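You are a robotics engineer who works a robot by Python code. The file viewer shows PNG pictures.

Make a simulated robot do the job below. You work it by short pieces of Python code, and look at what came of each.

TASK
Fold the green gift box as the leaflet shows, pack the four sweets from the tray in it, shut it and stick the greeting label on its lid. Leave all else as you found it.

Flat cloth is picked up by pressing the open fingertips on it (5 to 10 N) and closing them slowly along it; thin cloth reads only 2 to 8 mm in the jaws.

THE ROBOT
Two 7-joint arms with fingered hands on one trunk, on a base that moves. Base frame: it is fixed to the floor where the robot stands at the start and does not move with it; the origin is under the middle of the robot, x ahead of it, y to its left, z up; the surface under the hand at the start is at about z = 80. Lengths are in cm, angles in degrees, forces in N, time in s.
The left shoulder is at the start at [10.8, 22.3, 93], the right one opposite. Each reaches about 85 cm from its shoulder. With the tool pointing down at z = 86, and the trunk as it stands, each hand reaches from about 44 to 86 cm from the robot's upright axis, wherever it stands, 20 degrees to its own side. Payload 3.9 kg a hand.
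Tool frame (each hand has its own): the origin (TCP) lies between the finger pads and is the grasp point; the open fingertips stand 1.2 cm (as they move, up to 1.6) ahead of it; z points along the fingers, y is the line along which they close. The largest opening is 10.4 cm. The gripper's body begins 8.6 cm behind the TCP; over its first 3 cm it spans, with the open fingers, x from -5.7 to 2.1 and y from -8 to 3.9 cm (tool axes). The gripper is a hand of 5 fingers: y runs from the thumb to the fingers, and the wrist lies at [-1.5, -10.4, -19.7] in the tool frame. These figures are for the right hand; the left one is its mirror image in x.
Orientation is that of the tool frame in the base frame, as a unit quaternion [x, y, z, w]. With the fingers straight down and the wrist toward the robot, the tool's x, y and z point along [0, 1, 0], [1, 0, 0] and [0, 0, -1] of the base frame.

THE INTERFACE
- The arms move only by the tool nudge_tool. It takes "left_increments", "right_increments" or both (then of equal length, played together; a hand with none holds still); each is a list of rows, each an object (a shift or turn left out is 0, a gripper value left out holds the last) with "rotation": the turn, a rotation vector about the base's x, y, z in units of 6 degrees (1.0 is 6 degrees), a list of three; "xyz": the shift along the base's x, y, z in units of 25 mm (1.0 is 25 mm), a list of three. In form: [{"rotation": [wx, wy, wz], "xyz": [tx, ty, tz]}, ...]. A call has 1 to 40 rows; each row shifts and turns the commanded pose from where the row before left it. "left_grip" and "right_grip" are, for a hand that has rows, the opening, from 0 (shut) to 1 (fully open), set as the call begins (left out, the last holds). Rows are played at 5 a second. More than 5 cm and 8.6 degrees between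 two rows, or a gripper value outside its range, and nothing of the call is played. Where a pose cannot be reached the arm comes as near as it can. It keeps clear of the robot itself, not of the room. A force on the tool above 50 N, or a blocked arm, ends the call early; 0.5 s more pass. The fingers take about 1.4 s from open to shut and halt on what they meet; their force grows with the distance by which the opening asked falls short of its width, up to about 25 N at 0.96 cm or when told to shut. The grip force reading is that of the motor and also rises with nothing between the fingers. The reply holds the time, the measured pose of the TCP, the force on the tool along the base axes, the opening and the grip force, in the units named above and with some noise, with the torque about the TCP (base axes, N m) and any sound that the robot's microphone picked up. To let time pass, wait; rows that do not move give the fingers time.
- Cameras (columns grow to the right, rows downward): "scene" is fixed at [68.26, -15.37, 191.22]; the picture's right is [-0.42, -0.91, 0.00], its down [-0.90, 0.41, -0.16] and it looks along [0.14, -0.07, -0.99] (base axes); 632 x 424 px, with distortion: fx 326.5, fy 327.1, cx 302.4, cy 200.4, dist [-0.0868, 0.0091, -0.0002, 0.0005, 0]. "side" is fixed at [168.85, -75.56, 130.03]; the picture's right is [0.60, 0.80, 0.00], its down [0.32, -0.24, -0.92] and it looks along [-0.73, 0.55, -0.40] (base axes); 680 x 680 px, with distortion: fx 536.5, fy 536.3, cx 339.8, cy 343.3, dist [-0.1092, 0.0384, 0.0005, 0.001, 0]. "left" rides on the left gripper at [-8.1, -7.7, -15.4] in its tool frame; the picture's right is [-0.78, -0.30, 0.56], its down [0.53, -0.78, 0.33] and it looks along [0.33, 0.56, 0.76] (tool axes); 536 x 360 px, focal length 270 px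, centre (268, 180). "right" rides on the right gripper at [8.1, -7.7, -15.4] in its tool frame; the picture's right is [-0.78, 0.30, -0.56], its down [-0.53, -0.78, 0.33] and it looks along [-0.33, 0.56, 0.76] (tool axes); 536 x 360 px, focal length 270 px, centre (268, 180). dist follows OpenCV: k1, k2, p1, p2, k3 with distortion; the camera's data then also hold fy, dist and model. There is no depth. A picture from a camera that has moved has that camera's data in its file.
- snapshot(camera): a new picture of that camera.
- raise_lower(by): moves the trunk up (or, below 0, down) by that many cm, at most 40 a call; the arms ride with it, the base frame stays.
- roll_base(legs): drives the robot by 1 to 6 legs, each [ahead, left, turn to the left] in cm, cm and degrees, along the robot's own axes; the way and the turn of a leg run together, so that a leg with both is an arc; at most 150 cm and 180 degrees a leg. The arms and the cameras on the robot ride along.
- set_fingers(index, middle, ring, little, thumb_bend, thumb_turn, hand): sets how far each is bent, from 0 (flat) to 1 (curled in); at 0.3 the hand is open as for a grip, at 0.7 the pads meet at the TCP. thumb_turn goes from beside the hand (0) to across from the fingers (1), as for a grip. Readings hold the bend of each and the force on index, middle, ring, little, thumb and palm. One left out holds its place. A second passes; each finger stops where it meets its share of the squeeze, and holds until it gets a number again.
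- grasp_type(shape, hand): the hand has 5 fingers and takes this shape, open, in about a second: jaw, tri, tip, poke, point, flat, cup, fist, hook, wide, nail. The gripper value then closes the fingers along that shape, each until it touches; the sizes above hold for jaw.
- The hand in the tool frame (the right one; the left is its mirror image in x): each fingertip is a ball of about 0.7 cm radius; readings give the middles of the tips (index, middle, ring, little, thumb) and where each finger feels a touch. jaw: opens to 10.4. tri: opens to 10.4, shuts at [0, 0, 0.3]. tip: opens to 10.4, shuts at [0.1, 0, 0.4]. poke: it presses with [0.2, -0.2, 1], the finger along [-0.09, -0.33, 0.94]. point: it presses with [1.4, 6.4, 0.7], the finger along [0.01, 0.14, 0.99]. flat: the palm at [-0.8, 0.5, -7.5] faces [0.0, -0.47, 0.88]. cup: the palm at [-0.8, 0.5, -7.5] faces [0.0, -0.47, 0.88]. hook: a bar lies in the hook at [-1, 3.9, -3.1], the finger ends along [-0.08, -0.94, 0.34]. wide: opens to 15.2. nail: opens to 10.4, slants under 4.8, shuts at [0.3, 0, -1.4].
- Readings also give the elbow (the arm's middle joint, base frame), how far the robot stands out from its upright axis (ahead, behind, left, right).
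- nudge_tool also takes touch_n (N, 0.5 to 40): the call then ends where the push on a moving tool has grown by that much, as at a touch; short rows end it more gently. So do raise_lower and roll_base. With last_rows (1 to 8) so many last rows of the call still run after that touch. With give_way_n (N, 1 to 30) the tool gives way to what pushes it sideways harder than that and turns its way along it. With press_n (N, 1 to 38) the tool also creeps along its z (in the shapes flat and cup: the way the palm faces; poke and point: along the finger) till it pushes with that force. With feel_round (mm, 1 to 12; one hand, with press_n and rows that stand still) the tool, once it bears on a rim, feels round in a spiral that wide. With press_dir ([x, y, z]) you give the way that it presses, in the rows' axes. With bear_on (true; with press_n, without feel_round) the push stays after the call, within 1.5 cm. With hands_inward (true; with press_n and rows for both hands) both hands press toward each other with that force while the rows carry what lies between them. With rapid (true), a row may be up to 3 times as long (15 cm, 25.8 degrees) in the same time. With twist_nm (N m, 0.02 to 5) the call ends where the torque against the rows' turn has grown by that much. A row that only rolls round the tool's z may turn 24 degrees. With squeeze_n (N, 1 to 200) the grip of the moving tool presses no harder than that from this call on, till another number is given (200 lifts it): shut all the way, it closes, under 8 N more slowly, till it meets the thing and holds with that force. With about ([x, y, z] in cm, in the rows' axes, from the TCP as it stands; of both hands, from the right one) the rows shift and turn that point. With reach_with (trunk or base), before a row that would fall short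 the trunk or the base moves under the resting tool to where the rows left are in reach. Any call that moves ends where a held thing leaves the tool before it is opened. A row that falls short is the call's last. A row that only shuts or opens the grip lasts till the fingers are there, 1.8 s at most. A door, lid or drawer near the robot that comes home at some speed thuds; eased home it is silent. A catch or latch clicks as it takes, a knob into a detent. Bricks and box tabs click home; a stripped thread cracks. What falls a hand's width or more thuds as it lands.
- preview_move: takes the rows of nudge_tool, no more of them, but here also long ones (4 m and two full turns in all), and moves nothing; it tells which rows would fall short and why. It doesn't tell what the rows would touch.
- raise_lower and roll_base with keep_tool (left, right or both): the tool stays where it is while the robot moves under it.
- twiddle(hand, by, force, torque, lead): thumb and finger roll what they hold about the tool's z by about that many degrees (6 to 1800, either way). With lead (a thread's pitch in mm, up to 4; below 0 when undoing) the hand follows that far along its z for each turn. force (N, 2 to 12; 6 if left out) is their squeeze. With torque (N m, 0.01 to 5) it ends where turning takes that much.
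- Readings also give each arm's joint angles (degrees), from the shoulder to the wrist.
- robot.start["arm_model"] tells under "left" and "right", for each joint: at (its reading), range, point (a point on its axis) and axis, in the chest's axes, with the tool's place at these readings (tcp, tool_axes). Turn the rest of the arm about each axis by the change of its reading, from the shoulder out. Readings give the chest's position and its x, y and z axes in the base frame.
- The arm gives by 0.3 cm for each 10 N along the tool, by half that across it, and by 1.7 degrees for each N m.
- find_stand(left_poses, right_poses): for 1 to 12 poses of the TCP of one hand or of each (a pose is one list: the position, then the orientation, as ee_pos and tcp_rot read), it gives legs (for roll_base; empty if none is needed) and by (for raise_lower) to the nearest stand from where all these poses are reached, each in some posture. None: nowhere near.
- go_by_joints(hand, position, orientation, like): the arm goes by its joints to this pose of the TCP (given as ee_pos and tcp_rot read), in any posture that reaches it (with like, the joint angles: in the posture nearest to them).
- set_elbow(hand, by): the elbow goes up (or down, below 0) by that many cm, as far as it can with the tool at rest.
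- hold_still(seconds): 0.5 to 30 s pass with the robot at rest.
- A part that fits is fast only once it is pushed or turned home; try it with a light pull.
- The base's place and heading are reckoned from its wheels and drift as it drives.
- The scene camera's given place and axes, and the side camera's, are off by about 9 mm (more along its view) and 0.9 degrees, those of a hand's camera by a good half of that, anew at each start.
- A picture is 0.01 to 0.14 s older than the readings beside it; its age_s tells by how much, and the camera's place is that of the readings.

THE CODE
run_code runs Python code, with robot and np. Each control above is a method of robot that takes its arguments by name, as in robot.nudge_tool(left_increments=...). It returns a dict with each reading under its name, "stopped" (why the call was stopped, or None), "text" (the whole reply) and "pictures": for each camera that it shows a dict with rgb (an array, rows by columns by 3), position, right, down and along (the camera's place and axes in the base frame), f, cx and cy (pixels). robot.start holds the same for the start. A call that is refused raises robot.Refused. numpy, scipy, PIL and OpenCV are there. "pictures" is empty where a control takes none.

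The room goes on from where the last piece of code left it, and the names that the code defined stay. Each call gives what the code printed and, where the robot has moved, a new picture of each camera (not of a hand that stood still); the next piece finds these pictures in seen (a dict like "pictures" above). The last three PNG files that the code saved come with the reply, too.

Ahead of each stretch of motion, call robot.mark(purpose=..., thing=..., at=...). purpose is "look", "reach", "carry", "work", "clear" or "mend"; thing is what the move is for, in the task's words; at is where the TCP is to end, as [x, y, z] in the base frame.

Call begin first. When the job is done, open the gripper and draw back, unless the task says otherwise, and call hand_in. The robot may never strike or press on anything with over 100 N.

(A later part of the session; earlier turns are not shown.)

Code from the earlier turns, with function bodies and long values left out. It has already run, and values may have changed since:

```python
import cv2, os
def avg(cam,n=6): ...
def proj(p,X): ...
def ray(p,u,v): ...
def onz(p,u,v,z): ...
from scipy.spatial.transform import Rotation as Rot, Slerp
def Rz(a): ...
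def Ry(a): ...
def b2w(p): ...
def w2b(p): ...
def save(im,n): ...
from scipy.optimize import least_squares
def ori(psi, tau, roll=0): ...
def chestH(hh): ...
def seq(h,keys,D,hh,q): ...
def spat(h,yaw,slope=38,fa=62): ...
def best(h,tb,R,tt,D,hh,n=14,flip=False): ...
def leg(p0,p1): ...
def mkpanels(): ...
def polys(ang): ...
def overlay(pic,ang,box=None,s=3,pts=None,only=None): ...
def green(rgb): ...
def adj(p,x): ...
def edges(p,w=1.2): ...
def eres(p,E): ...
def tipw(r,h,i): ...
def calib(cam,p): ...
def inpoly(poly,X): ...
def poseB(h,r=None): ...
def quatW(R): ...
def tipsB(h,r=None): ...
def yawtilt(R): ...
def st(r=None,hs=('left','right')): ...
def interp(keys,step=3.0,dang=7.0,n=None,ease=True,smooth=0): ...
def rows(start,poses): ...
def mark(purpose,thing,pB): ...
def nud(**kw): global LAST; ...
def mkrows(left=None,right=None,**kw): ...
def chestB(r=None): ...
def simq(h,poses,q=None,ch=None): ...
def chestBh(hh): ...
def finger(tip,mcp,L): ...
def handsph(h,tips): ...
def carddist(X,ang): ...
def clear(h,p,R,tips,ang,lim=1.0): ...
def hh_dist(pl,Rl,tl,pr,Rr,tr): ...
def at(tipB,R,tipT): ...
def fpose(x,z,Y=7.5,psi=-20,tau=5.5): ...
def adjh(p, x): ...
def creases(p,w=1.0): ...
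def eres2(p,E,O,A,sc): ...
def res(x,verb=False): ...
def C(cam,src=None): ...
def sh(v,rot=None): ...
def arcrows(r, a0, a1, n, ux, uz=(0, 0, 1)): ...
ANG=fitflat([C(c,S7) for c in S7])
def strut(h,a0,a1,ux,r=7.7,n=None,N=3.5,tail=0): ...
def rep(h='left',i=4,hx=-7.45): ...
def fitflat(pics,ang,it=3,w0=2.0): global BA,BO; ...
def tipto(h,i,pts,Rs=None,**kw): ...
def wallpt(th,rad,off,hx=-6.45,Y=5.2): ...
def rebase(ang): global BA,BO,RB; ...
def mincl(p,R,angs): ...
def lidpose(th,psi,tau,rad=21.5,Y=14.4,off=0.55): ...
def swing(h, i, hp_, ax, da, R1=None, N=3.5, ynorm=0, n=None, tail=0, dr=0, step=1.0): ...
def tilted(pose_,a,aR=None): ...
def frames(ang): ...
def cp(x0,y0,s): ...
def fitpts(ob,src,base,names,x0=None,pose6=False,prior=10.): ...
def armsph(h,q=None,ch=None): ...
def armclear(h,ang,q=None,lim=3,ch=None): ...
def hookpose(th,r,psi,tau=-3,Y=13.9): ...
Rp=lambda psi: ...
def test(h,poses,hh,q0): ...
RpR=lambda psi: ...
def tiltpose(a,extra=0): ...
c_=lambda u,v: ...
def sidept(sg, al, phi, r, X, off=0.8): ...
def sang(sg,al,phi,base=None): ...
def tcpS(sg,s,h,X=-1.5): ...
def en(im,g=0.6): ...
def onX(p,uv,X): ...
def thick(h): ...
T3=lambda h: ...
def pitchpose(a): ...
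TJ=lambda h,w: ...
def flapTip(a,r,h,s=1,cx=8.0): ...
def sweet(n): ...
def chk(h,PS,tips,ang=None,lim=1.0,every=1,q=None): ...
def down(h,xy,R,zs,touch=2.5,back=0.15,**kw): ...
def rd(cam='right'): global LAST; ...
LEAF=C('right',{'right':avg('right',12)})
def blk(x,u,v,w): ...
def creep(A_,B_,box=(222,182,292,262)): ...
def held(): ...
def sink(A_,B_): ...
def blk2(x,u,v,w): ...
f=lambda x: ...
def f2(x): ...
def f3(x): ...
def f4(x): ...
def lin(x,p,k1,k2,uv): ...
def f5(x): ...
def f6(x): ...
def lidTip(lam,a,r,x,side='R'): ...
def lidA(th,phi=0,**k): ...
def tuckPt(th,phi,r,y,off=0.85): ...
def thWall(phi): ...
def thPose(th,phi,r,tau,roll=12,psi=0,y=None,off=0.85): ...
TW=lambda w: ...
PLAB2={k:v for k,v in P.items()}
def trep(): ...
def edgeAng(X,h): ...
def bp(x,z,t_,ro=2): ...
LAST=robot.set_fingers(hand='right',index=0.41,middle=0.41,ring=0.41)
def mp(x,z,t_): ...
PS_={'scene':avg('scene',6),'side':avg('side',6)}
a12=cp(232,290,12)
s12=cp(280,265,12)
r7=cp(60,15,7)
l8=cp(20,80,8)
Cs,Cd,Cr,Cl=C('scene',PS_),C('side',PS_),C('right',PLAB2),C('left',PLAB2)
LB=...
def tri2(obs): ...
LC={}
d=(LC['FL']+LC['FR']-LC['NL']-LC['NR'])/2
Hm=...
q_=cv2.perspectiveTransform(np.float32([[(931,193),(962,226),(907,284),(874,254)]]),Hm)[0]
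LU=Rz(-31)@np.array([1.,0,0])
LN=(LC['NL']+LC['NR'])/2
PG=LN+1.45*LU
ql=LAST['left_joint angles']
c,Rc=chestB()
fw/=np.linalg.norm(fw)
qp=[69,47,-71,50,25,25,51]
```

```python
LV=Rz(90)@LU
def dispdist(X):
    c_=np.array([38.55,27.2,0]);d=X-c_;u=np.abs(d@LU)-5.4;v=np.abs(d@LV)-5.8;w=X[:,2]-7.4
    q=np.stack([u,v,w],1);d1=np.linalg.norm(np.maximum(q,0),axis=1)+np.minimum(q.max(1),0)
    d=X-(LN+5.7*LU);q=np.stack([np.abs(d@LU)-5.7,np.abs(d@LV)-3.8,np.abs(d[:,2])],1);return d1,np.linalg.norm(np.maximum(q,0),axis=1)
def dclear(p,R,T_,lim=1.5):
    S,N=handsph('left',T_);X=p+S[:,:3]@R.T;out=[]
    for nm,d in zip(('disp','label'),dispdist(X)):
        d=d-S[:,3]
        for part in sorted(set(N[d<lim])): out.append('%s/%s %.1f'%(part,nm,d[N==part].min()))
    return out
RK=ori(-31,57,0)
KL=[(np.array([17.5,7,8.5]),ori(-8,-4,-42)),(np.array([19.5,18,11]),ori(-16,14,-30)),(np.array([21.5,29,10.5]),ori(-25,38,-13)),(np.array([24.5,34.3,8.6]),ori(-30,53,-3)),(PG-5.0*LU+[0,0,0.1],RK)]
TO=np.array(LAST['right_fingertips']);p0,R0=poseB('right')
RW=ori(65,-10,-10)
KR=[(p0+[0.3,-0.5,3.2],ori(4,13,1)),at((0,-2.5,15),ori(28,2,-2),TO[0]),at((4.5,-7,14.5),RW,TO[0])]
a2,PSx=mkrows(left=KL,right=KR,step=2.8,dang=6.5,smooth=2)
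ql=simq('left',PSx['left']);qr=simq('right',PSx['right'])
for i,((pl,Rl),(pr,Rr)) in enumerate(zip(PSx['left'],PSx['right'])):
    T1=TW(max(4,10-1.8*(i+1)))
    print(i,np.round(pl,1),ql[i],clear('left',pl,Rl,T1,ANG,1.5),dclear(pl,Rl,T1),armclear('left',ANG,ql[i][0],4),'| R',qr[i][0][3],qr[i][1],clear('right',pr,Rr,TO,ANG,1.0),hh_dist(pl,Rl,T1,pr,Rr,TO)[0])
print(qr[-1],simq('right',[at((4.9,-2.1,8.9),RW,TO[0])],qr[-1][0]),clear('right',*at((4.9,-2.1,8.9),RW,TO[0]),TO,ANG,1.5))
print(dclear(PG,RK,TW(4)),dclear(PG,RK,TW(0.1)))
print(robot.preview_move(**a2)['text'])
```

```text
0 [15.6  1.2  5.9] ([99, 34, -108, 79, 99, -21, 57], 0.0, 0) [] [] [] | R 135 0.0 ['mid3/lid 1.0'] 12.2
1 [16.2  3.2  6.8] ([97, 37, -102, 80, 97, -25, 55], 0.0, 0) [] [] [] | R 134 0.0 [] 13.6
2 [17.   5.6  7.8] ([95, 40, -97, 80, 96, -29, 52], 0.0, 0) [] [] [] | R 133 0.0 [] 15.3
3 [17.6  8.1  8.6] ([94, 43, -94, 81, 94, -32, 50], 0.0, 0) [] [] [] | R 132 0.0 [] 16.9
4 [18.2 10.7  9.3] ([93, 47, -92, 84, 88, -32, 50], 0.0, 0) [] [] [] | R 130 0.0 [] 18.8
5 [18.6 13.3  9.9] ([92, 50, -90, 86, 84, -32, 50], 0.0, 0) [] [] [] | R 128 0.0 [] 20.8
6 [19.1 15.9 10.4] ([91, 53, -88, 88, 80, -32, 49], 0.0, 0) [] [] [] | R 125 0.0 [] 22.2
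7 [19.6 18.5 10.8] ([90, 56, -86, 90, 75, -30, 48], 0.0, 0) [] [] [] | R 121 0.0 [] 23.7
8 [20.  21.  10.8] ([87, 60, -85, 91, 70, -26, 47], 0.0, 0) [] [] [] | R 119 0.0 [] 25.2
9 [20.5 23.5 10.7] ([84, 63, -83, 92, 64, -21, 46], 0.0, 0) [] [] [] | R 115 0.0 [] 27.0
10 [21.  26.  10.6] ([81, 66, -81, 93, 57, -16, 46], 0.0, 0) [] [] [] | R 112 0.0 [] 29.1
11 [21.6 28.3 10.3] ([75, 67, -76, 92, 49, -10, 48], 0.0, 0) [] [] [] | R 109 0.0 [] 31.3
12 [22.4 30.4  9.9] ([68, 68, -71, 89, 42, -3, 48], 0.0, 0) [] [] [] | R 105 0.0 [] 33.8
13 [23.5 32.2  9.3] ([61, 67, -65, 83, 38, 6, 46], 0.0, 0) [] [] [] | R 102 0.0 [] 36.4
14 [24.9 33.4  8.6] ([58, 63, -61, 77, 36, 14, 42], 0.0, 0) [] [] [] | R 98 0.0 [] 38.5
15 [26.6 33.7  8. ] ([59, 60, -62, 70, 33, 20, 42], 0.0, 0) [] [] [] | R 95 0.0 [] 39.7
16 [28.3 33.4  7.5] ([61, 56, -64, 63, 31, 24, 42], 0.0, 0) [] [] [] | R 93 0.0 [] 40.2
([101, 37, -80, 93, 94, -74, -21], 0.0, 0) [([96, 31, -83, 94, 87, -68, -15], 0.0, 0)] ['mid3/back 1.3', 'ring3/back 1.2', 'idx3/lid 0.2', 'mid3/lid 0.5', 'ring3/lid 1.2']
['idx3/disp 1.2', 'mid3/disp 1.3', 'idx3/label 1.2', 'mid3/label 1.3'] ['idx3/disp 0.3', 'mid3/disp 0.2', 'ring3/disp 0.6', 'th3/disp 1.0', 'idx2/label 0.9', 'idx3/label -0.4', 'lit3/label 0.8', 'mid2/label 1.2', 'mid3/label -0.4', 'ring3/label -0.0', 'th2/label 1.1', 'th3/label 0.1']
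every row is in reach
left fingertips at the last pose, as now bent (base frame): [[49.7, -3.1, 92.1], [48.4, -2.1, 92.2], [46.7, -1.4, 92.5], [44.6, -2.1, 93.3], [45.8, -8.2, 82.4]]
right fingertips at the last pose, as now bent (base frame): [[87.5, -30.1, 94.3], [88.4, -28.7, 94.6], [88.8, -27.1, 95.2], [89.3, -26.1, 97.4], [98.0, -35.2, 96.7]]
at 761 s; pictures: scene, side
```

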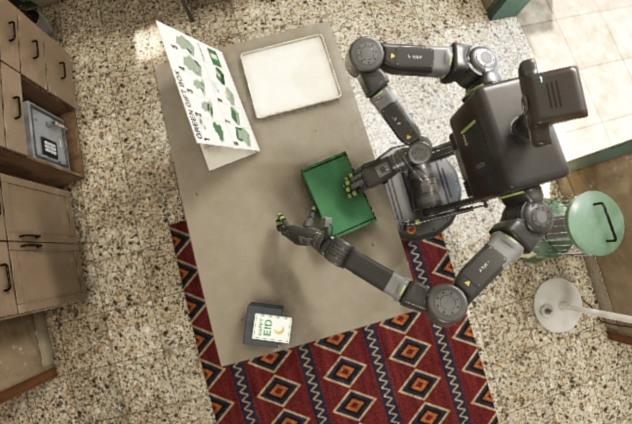

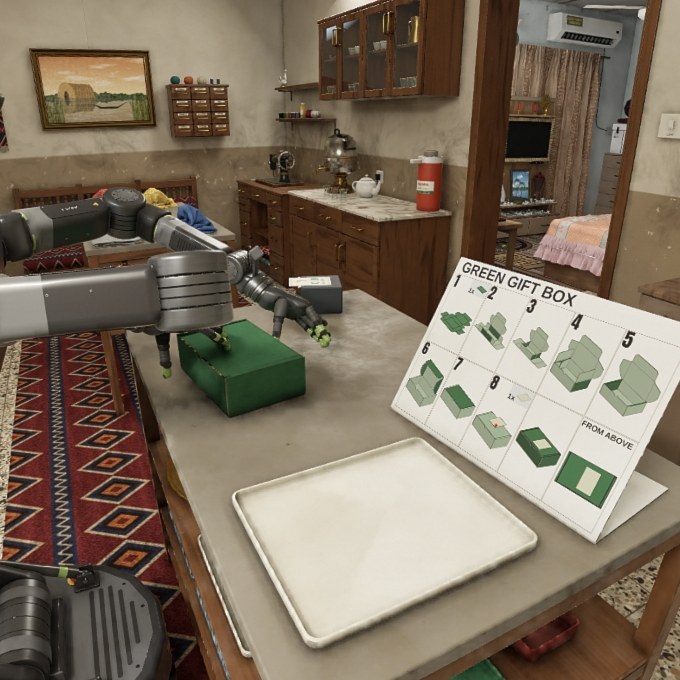

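```python
mark('reach','greeting label',PSx['left'][-1][0])
nud(**a2,left_grip=4/15.2);st()
print(np.round(w2b(np.array(LAST['left_elbow'])),0))
P={c:avg(c,3) for c in ['left','right','side','scene']}
lab=np.array([LC[k] for k in ('NL','NR','FR','FL')])
save(np.vstack([overlay(C('left',P),None,None,2,pts=b2w(lab)),overlay(C('right',P),ANG,None,2,only=['lid','front','sideR','sideL'])]),'a.png')
save(overlay(C('side',P),None,(160,250,360,430),5,pts=b2w(lab)),'b.png')
```

```text
t 764.5 stopped: None
  left tcp [28.18 33.44  7.24] ori [-30.9, 57.0, 0.3] F [-0.1  0.3 -0.3] w 4.02 ff [0.0, 0.0, 0.1, 0.0, 0.0, 0.0] idx [29.37 32.08  9.21] th [27.11 34.04  4.75] q [52, 53, -48, 62, 9, 23, 56]
  right tcp [  2.54 -12.54  15.86] ori [64.7, -10.7, -9.9] F [ 0.1 -0.9 -0.7] w 10.39 ff [0.1, 0.0, 0.1, 0.0, 0.0, 0.0] idx [ 4.58 -7.14 14.33] th [ -0.14 -17.85  16.7 ] q [112, 36, -95, 92, 102, -65, -22]
  * ["left joints allow a turn about the tool's z of: [60.0, -220.0]", "right joints allow a turn about the tool's z of: [200.0, -130.0]"]
[-20.  51.  14.]
at 765 s; pictures: scene, right, left, side, a.png, b.png
```

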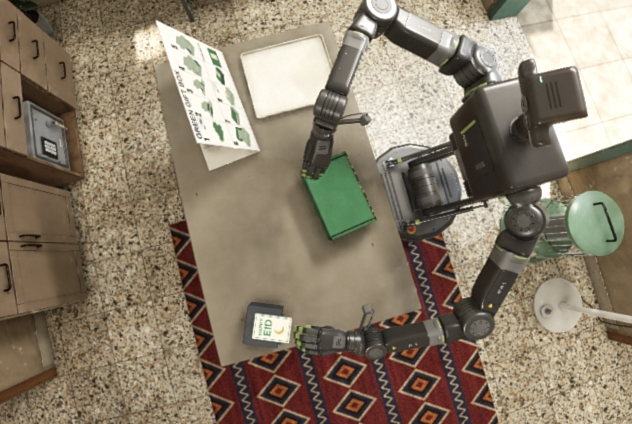

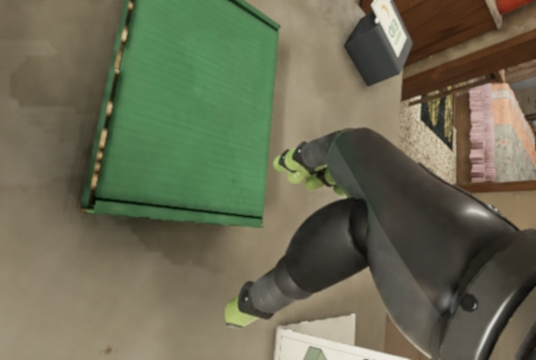

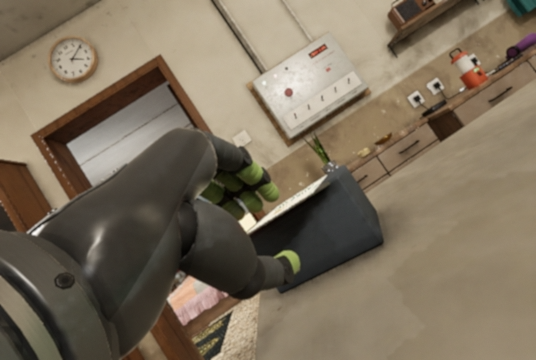

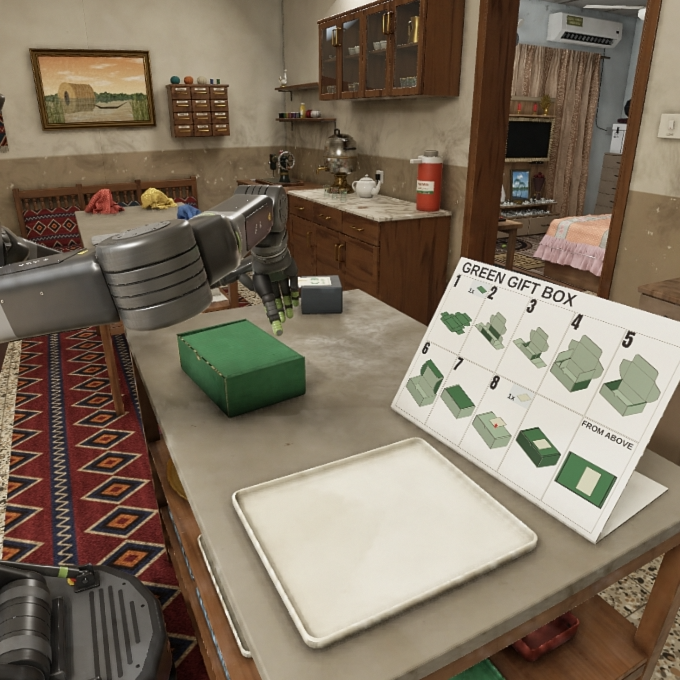

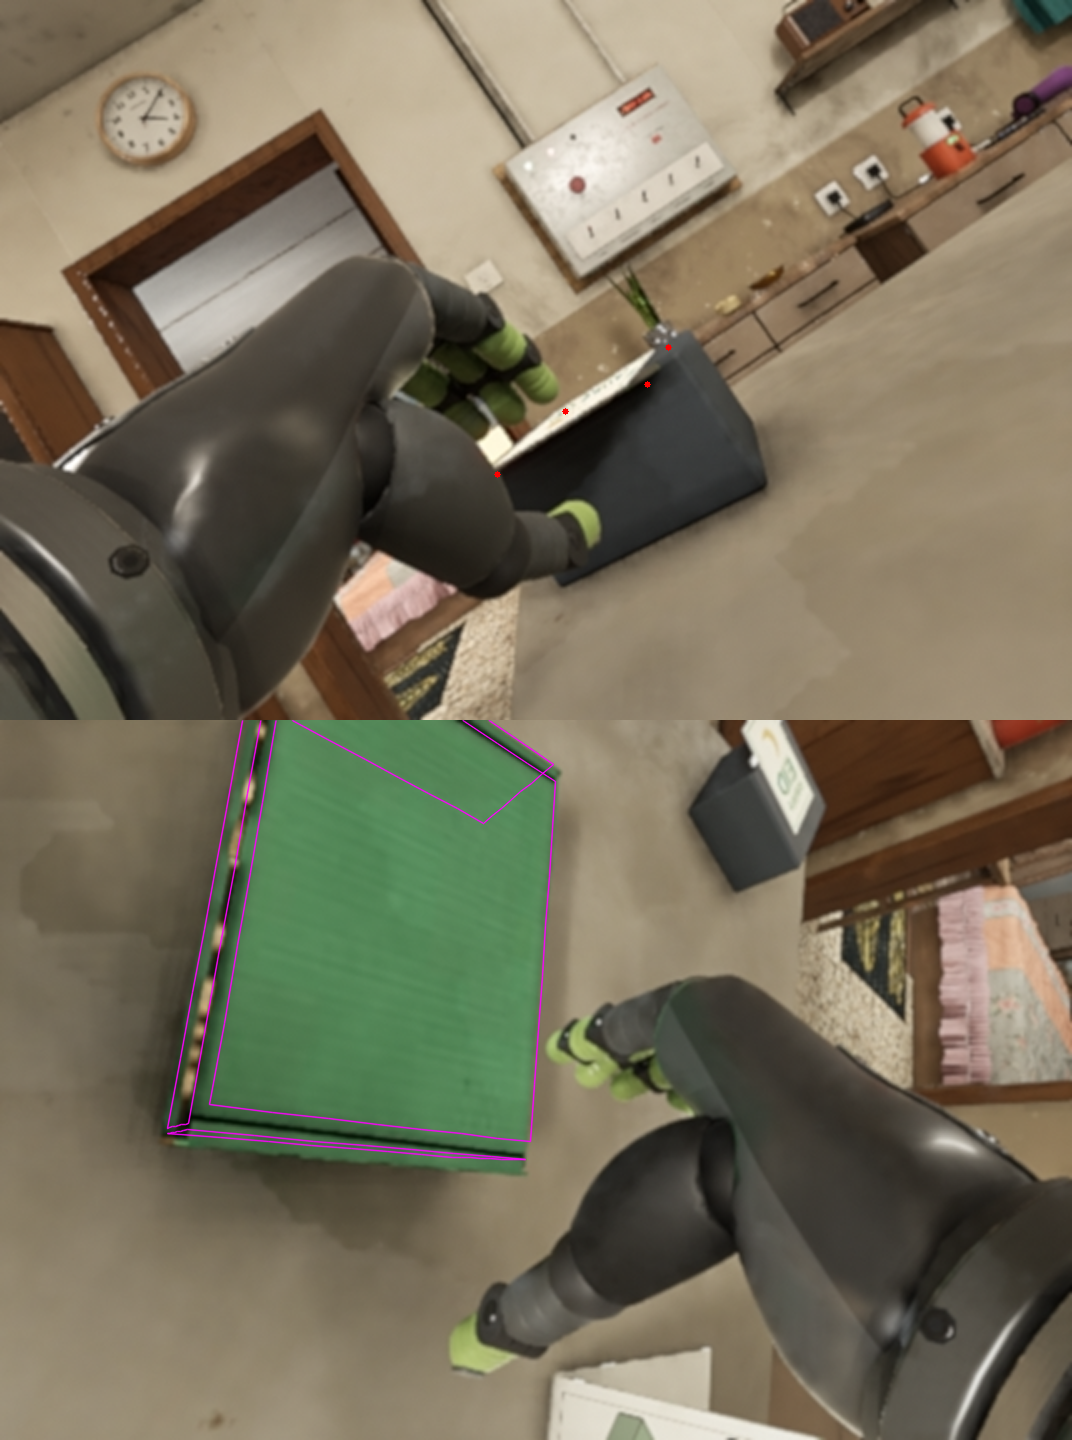

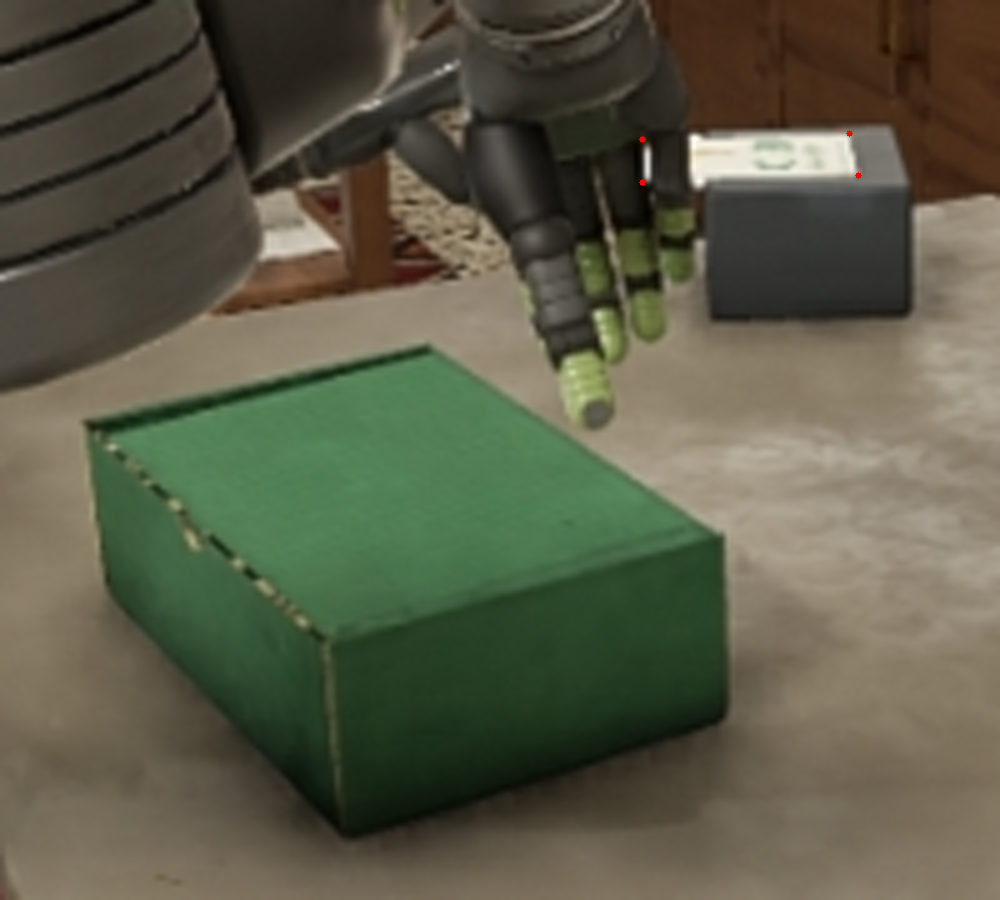

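```python
PG=LN+1.35*LU;PG[2]=7.85
a2,PSx=mkrows(left=[(PG-2.5*LU,RK),(PG,RK)],step=1.3,dang=5,smooth=1)
mark('reach','greeting label',PG)
nud(**a2);st(hs=('left',))
assert max(LAST['left_finger forces'])<1.0
nud(left_increments=[{}],left_grip=0,squeeze_n=10);st(hs=('left',));print(LAST['left_fingertips'])
P={c:avg(c,3) for c in ['left','side','scene']}
save(overlay(C('left',P),None,(180,110,400,310),5),'a.png')
save(overlay(C('scene',P),None,(232,290,334,366),10,pts=b2w(lab)),'b.png')
```

```text
t 765.9 stopped: None
  left tcp [32.35 31.1   7.98] ori [-31.0, 57.0, -0.2] F [ 0.6  0.8 -1. ] w 4.02 ff [0.0, 0.0, 0.1, 0.0, 0.0, 0.1] idx [33.54 29.75  9.96] th [31.27 31.69  5.49] q [62, 45, -54, 49, 5, 26, 60]
  * ["left joints allow a turn about the tool's z of: [30.0, -180.0]"]
t 768.1 stopped: None
  left tcp [32.47 31.13  8.12] ori [-31.1, 57.4, -0.1] F [-0.8  0.1  2.1] w 0.35 ff [4.8, 3.8, 2.4, 0.0, 9.2, 0.1] idx [32.61 30.24  8.38] th [32.12 31.36  7.22] q [62, 45, -54, 49, 5, 26, 59]
  * ['left_mean force: [0.25, 0.09, 0.31]', 'left_touch: [[-0.67, 0.14, 0.61], [1.31, 0.23, 1.01], [2.89, -0.23, 0.52], -, [-0.01, -0.94, -0.86]]', 'right_mean force: [0.03, 0.12, 0.08]', "left joints allow a turn about the tool's z of: [30.0, -180.0]"]
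[[-0.69, 0.53, 0.35], [1.07, 0.51, 0.25], [2.81, 0.15, 0.17], [4.2, 0.27, -1.18], [0.02, -0.99, 0.13]]
at 768 s; pictures: scene, left, side, a.png, b.png
```

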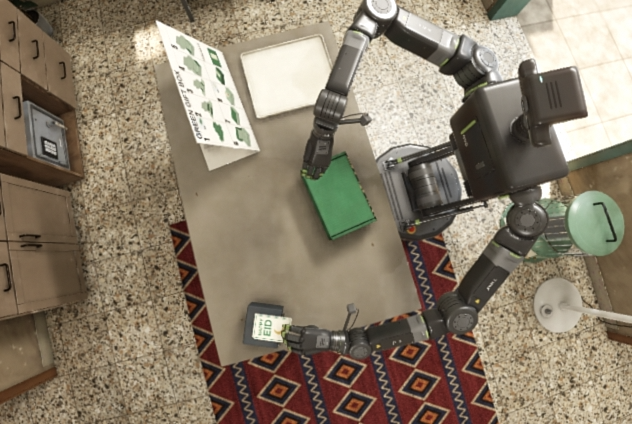

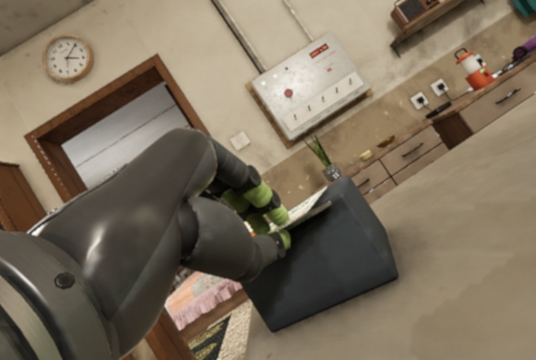

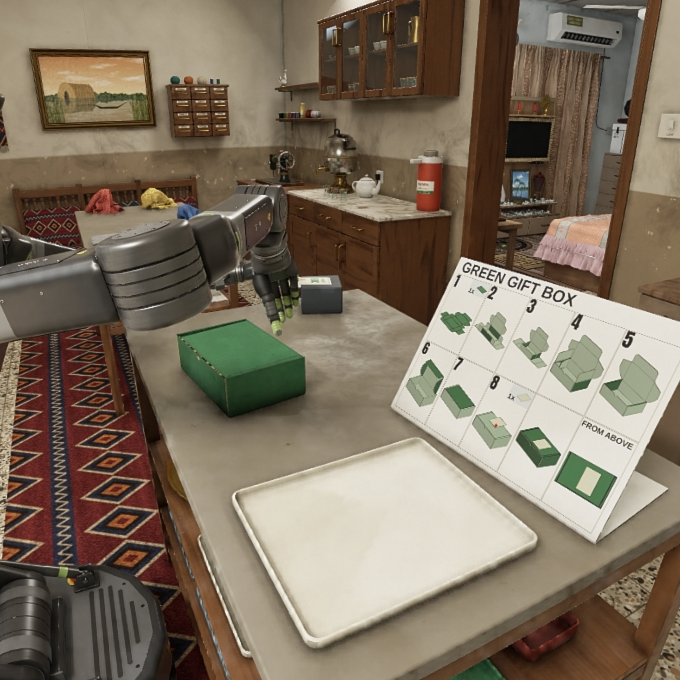

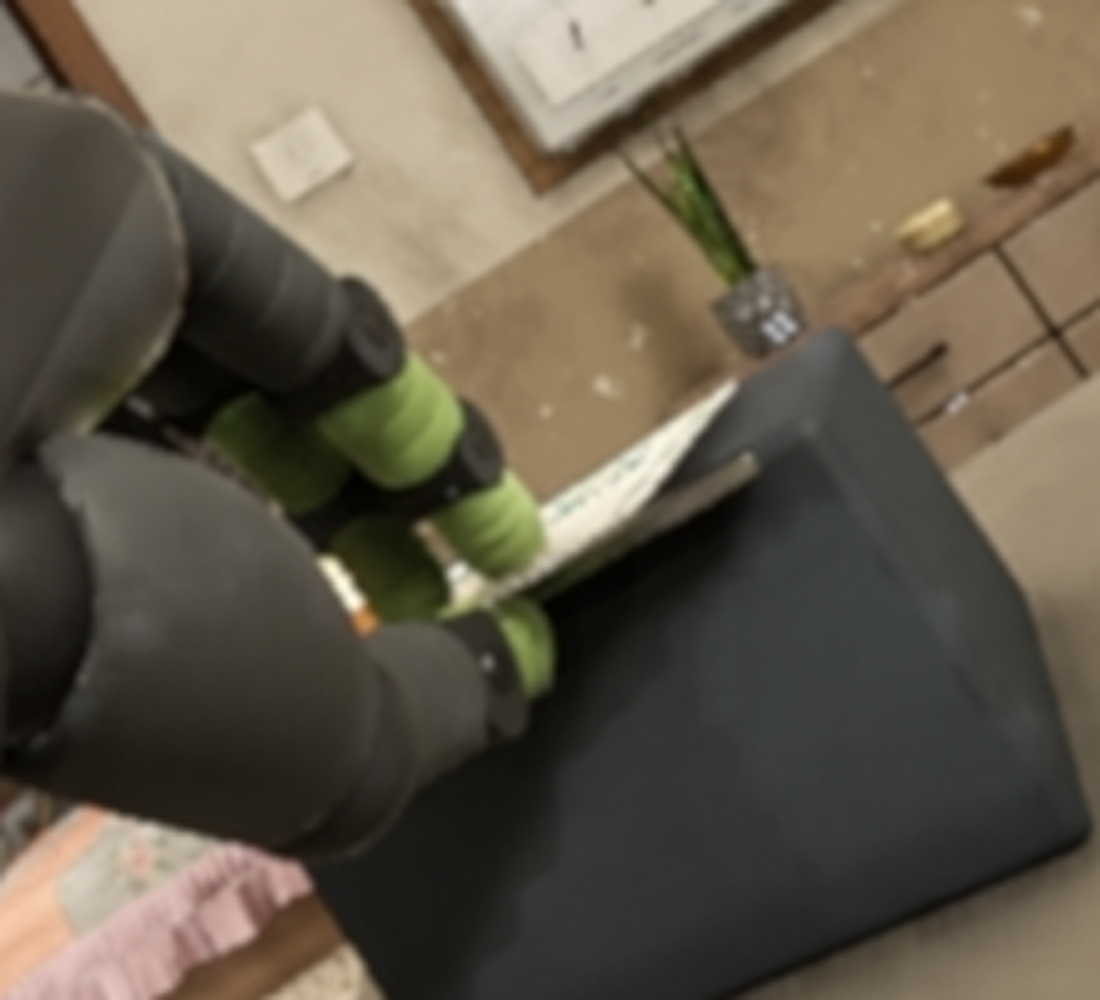

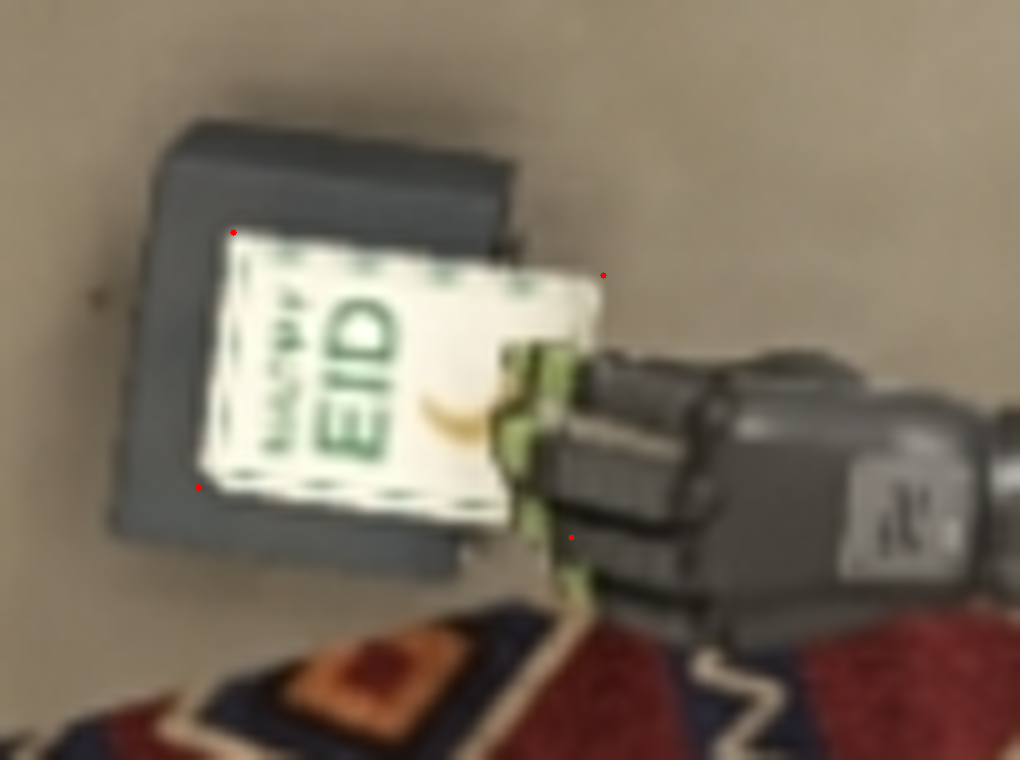

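```python
p0,R0=poseB('left')
K=[(p0-1.0*LU+[0,0,1.0],R0),(p0-2.5*LU+[0,0,3.2],R0),(p0-4.5*LU+[0,0,6.5],R0)]
a2,PSx=mkrows(left=K,step=0.8,dang=5,smooth=1)
mark('carry','greeting label',K[-1][0])
nud(**a2,touch_n=12);st(hs=('left',));print(LAST['left_fingertips'])
P={c:avg(c,3) for c in ['left','side','scene']}
save(overlay(C('left',P),None,(180,110,460,340),4),'a.png')
save(overlay(C('scene',P),None,(232,290,354,376),9,pts=b2w(lab)),'b.png')
save(overlay(C('side',P),None,(230,230,360,330),8),'c.png')
```

```text
t 771.8 stopped: None
  left tcp [28.61 33.25 14.49] ori [-31.2, 56.9, -0.3] F [-0.2 -0.2  0.3] w 0.01 ff [5.3, 0.9, 1.2, 0.0, 7.4, 0.1] idx [28.69 32.35 14.63] th [28.41 33.24 13.7 ] q [62, 58, -55, 68, 7, 17, 66]
  * ['left_touch: [[-0.7, -0.1, 0.42], [0.87, -0.4, 0.31], [2.61, -0.7, 0.0], -, [0.05, -0.26, 0.32]]', "left joints allow a turn about the tool's z of: [70.0, -210.0]"]
[[-0.73, 0.41, 0.38], [0.96, 0.18, 0.28], [2.72, -0.15, -0.04], [4.13, 0.06, -1.28], [-0.11, -0.75, 0.3]]
at 772 s; pictures: scene, left, side, a.png, b.png, c.png
```

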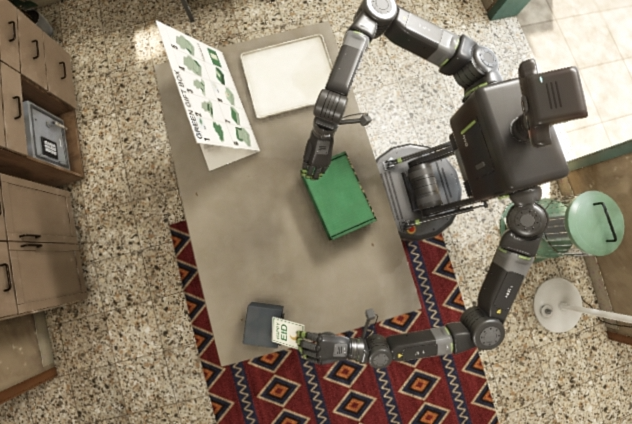

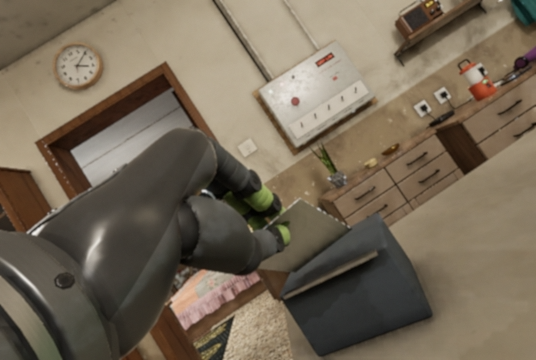

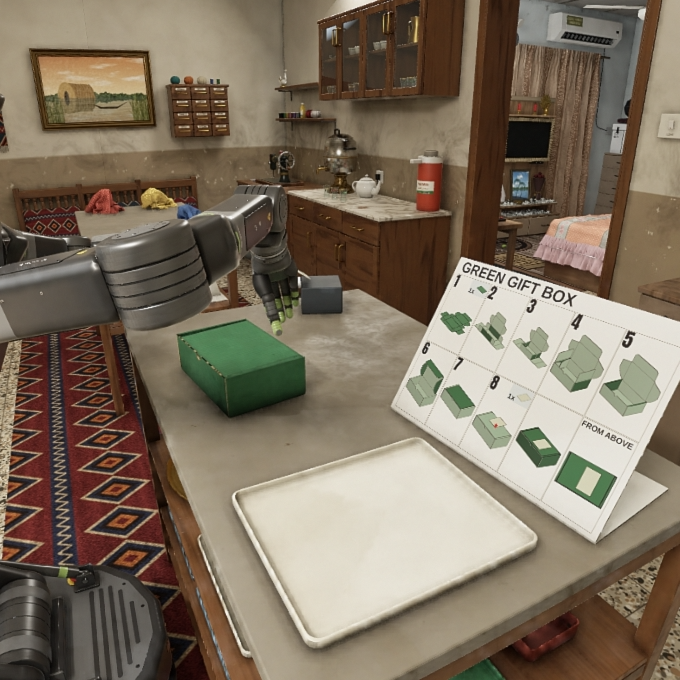

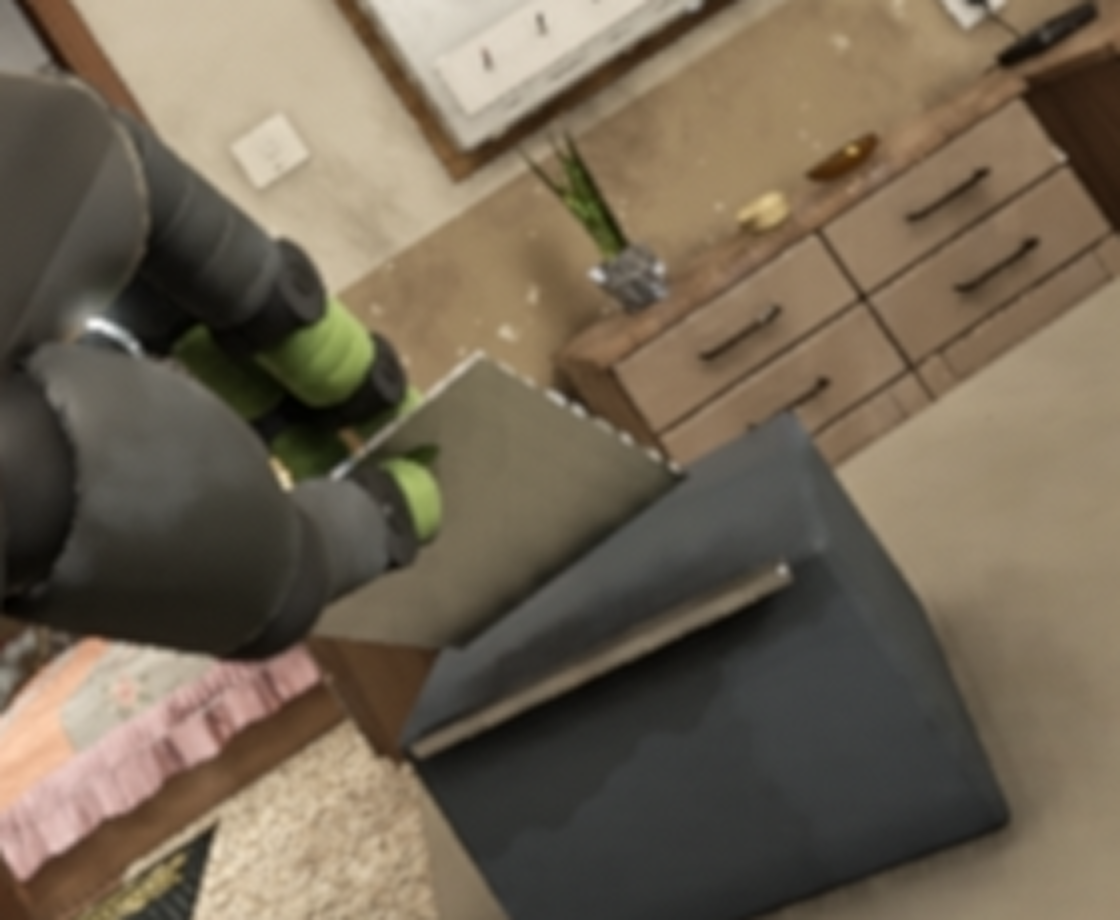

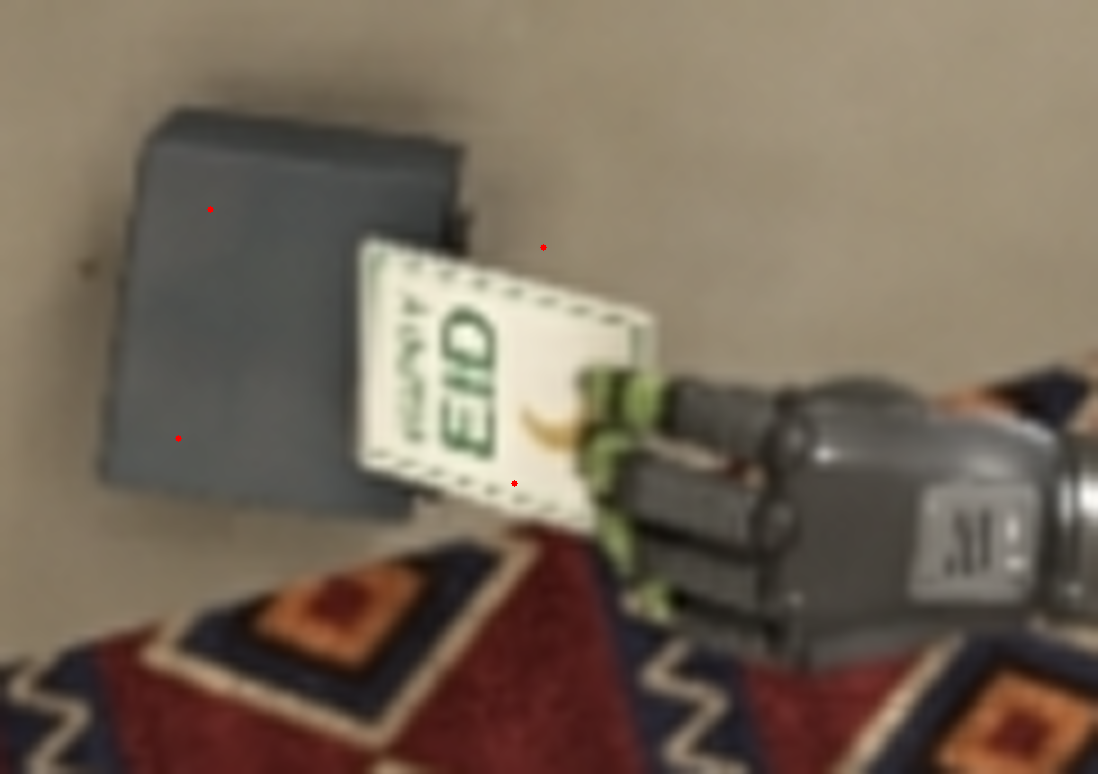

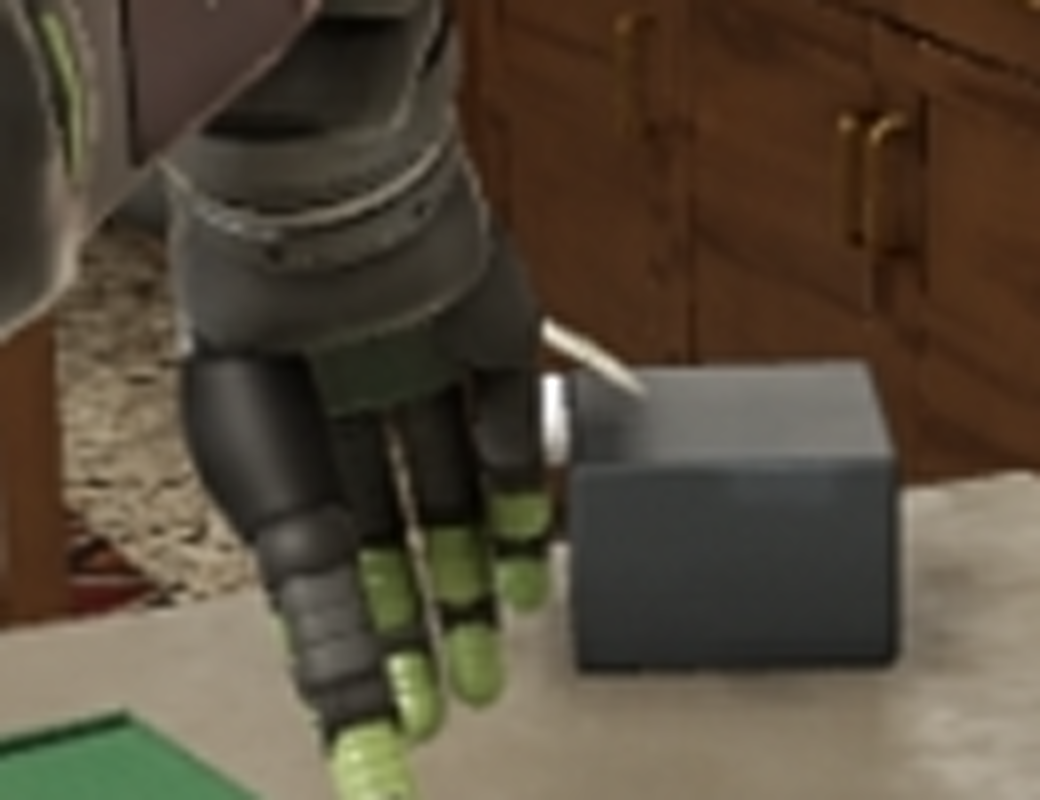

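```python
LL,LW=11.4,7.6
LP={'NL':np.array([0,LW/2,0]),'NR':np.array([0,-LW/2,0]),'FR':np.array([LL,-LW/2,0]),'FL':np.array([LL,LW/2,0])}
def fitlab(obs,T0,pin=None):
    def mk(x): return T0[0]+x[:3],Rot.from_rotvec(np.radians(x[3:])).as_matrix()@T0[1]
    def f(x):
        t,R=mk(x);r=[proj(c_,b2w(t+R@(LP[n] if isinstance(n,str) else n)))-uv for c_,n,uv in obs]
        return np.r_[np.ravel(r),([ (R.T@(pin-t))[2]*8] if pin is not None else []),x[:3]/5,x[3:]/60]
    s=least_squares(f,np.zeros(6),loss='soft_l1');t,R=mk(s.x)
    print('rms',np.round(np.sqrt(np.mean(s.fun**2)),2),'centre',np.round(t+R@[LL/2,0,0],2),'yaw,pitch,roll',np.round(Rot.from_matrix(R).as_euler('ZYX',degrees=True),1));return t,R
pl,Rl=poseB('left');pin=pl+Rl@[0,-0.22,0.33]
a9=cp(232,290,9);l4=cp(180,110,4);Cs,Cl=C('scene',P),C('left',P)
obs=[(Cs,'FR',a9(364,238)),(Cs,'NR',a9(655,313)),(Cs,'FL',a9(358,464)),(Cl,'NR',l4(480,353)),(Cl,'FR',l4(684,473)),(Cl,'FL',l4(447,648))]
T0=(pin-1.3*LU,Rz(-31)@Ry(33));tl,Rlab=fitlab(obs,T0,pin)
print('pin in label',np.round(Rlab.T@(pin-tl),2),'corners',{k:np.round(tl+Rlab@v,1) for k,v in LP.items()})
GRIP=(Rl.T@(tl-pl),Rl.T@Rlab);print(np.round(GRIP[0],2),np.round(GRIP[1],2))
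pts=b2w(np.array([tl+Rlab@v for v in LP.values()]))
save(overlay(Cl,None,(180,110,460,340),4,pts=pts),'a.png')
P['right']=avg('right',3)
save(overlay(C('scene',P),ANG,(290,140,390,250),9,only=['sideL','sideR','lid','front']),'b.png')
save(overlay(C('right',P),ANG,(60,0,300,240),4,only=['sideL','sideR','spR','lid','front']),'c.png')
```

```text
rms 1.05 centre [32.01 31.73 11.99] yaw,pitch,roll [-29.4  30.8  -8.1]
pin in label [ 1.55 -0.35 -0.04] corners {'NL': array([29.4, 37.5, 14.5]), 'NR': array([26.1, 30.7, 15.4]), 'FR': array([34.7, 25.9,  9.5]), 'FL': array([37.9, 32.7,  8.6])}
[ 0.31 -0.3  -1.23] [[ 0.03  0.99  0.15]
 [ 0.04 -0.15  0.99]
 [ 1.   -0.02 -0.04]]
at 772 s; pictures: a.png, b.png, c.png
```

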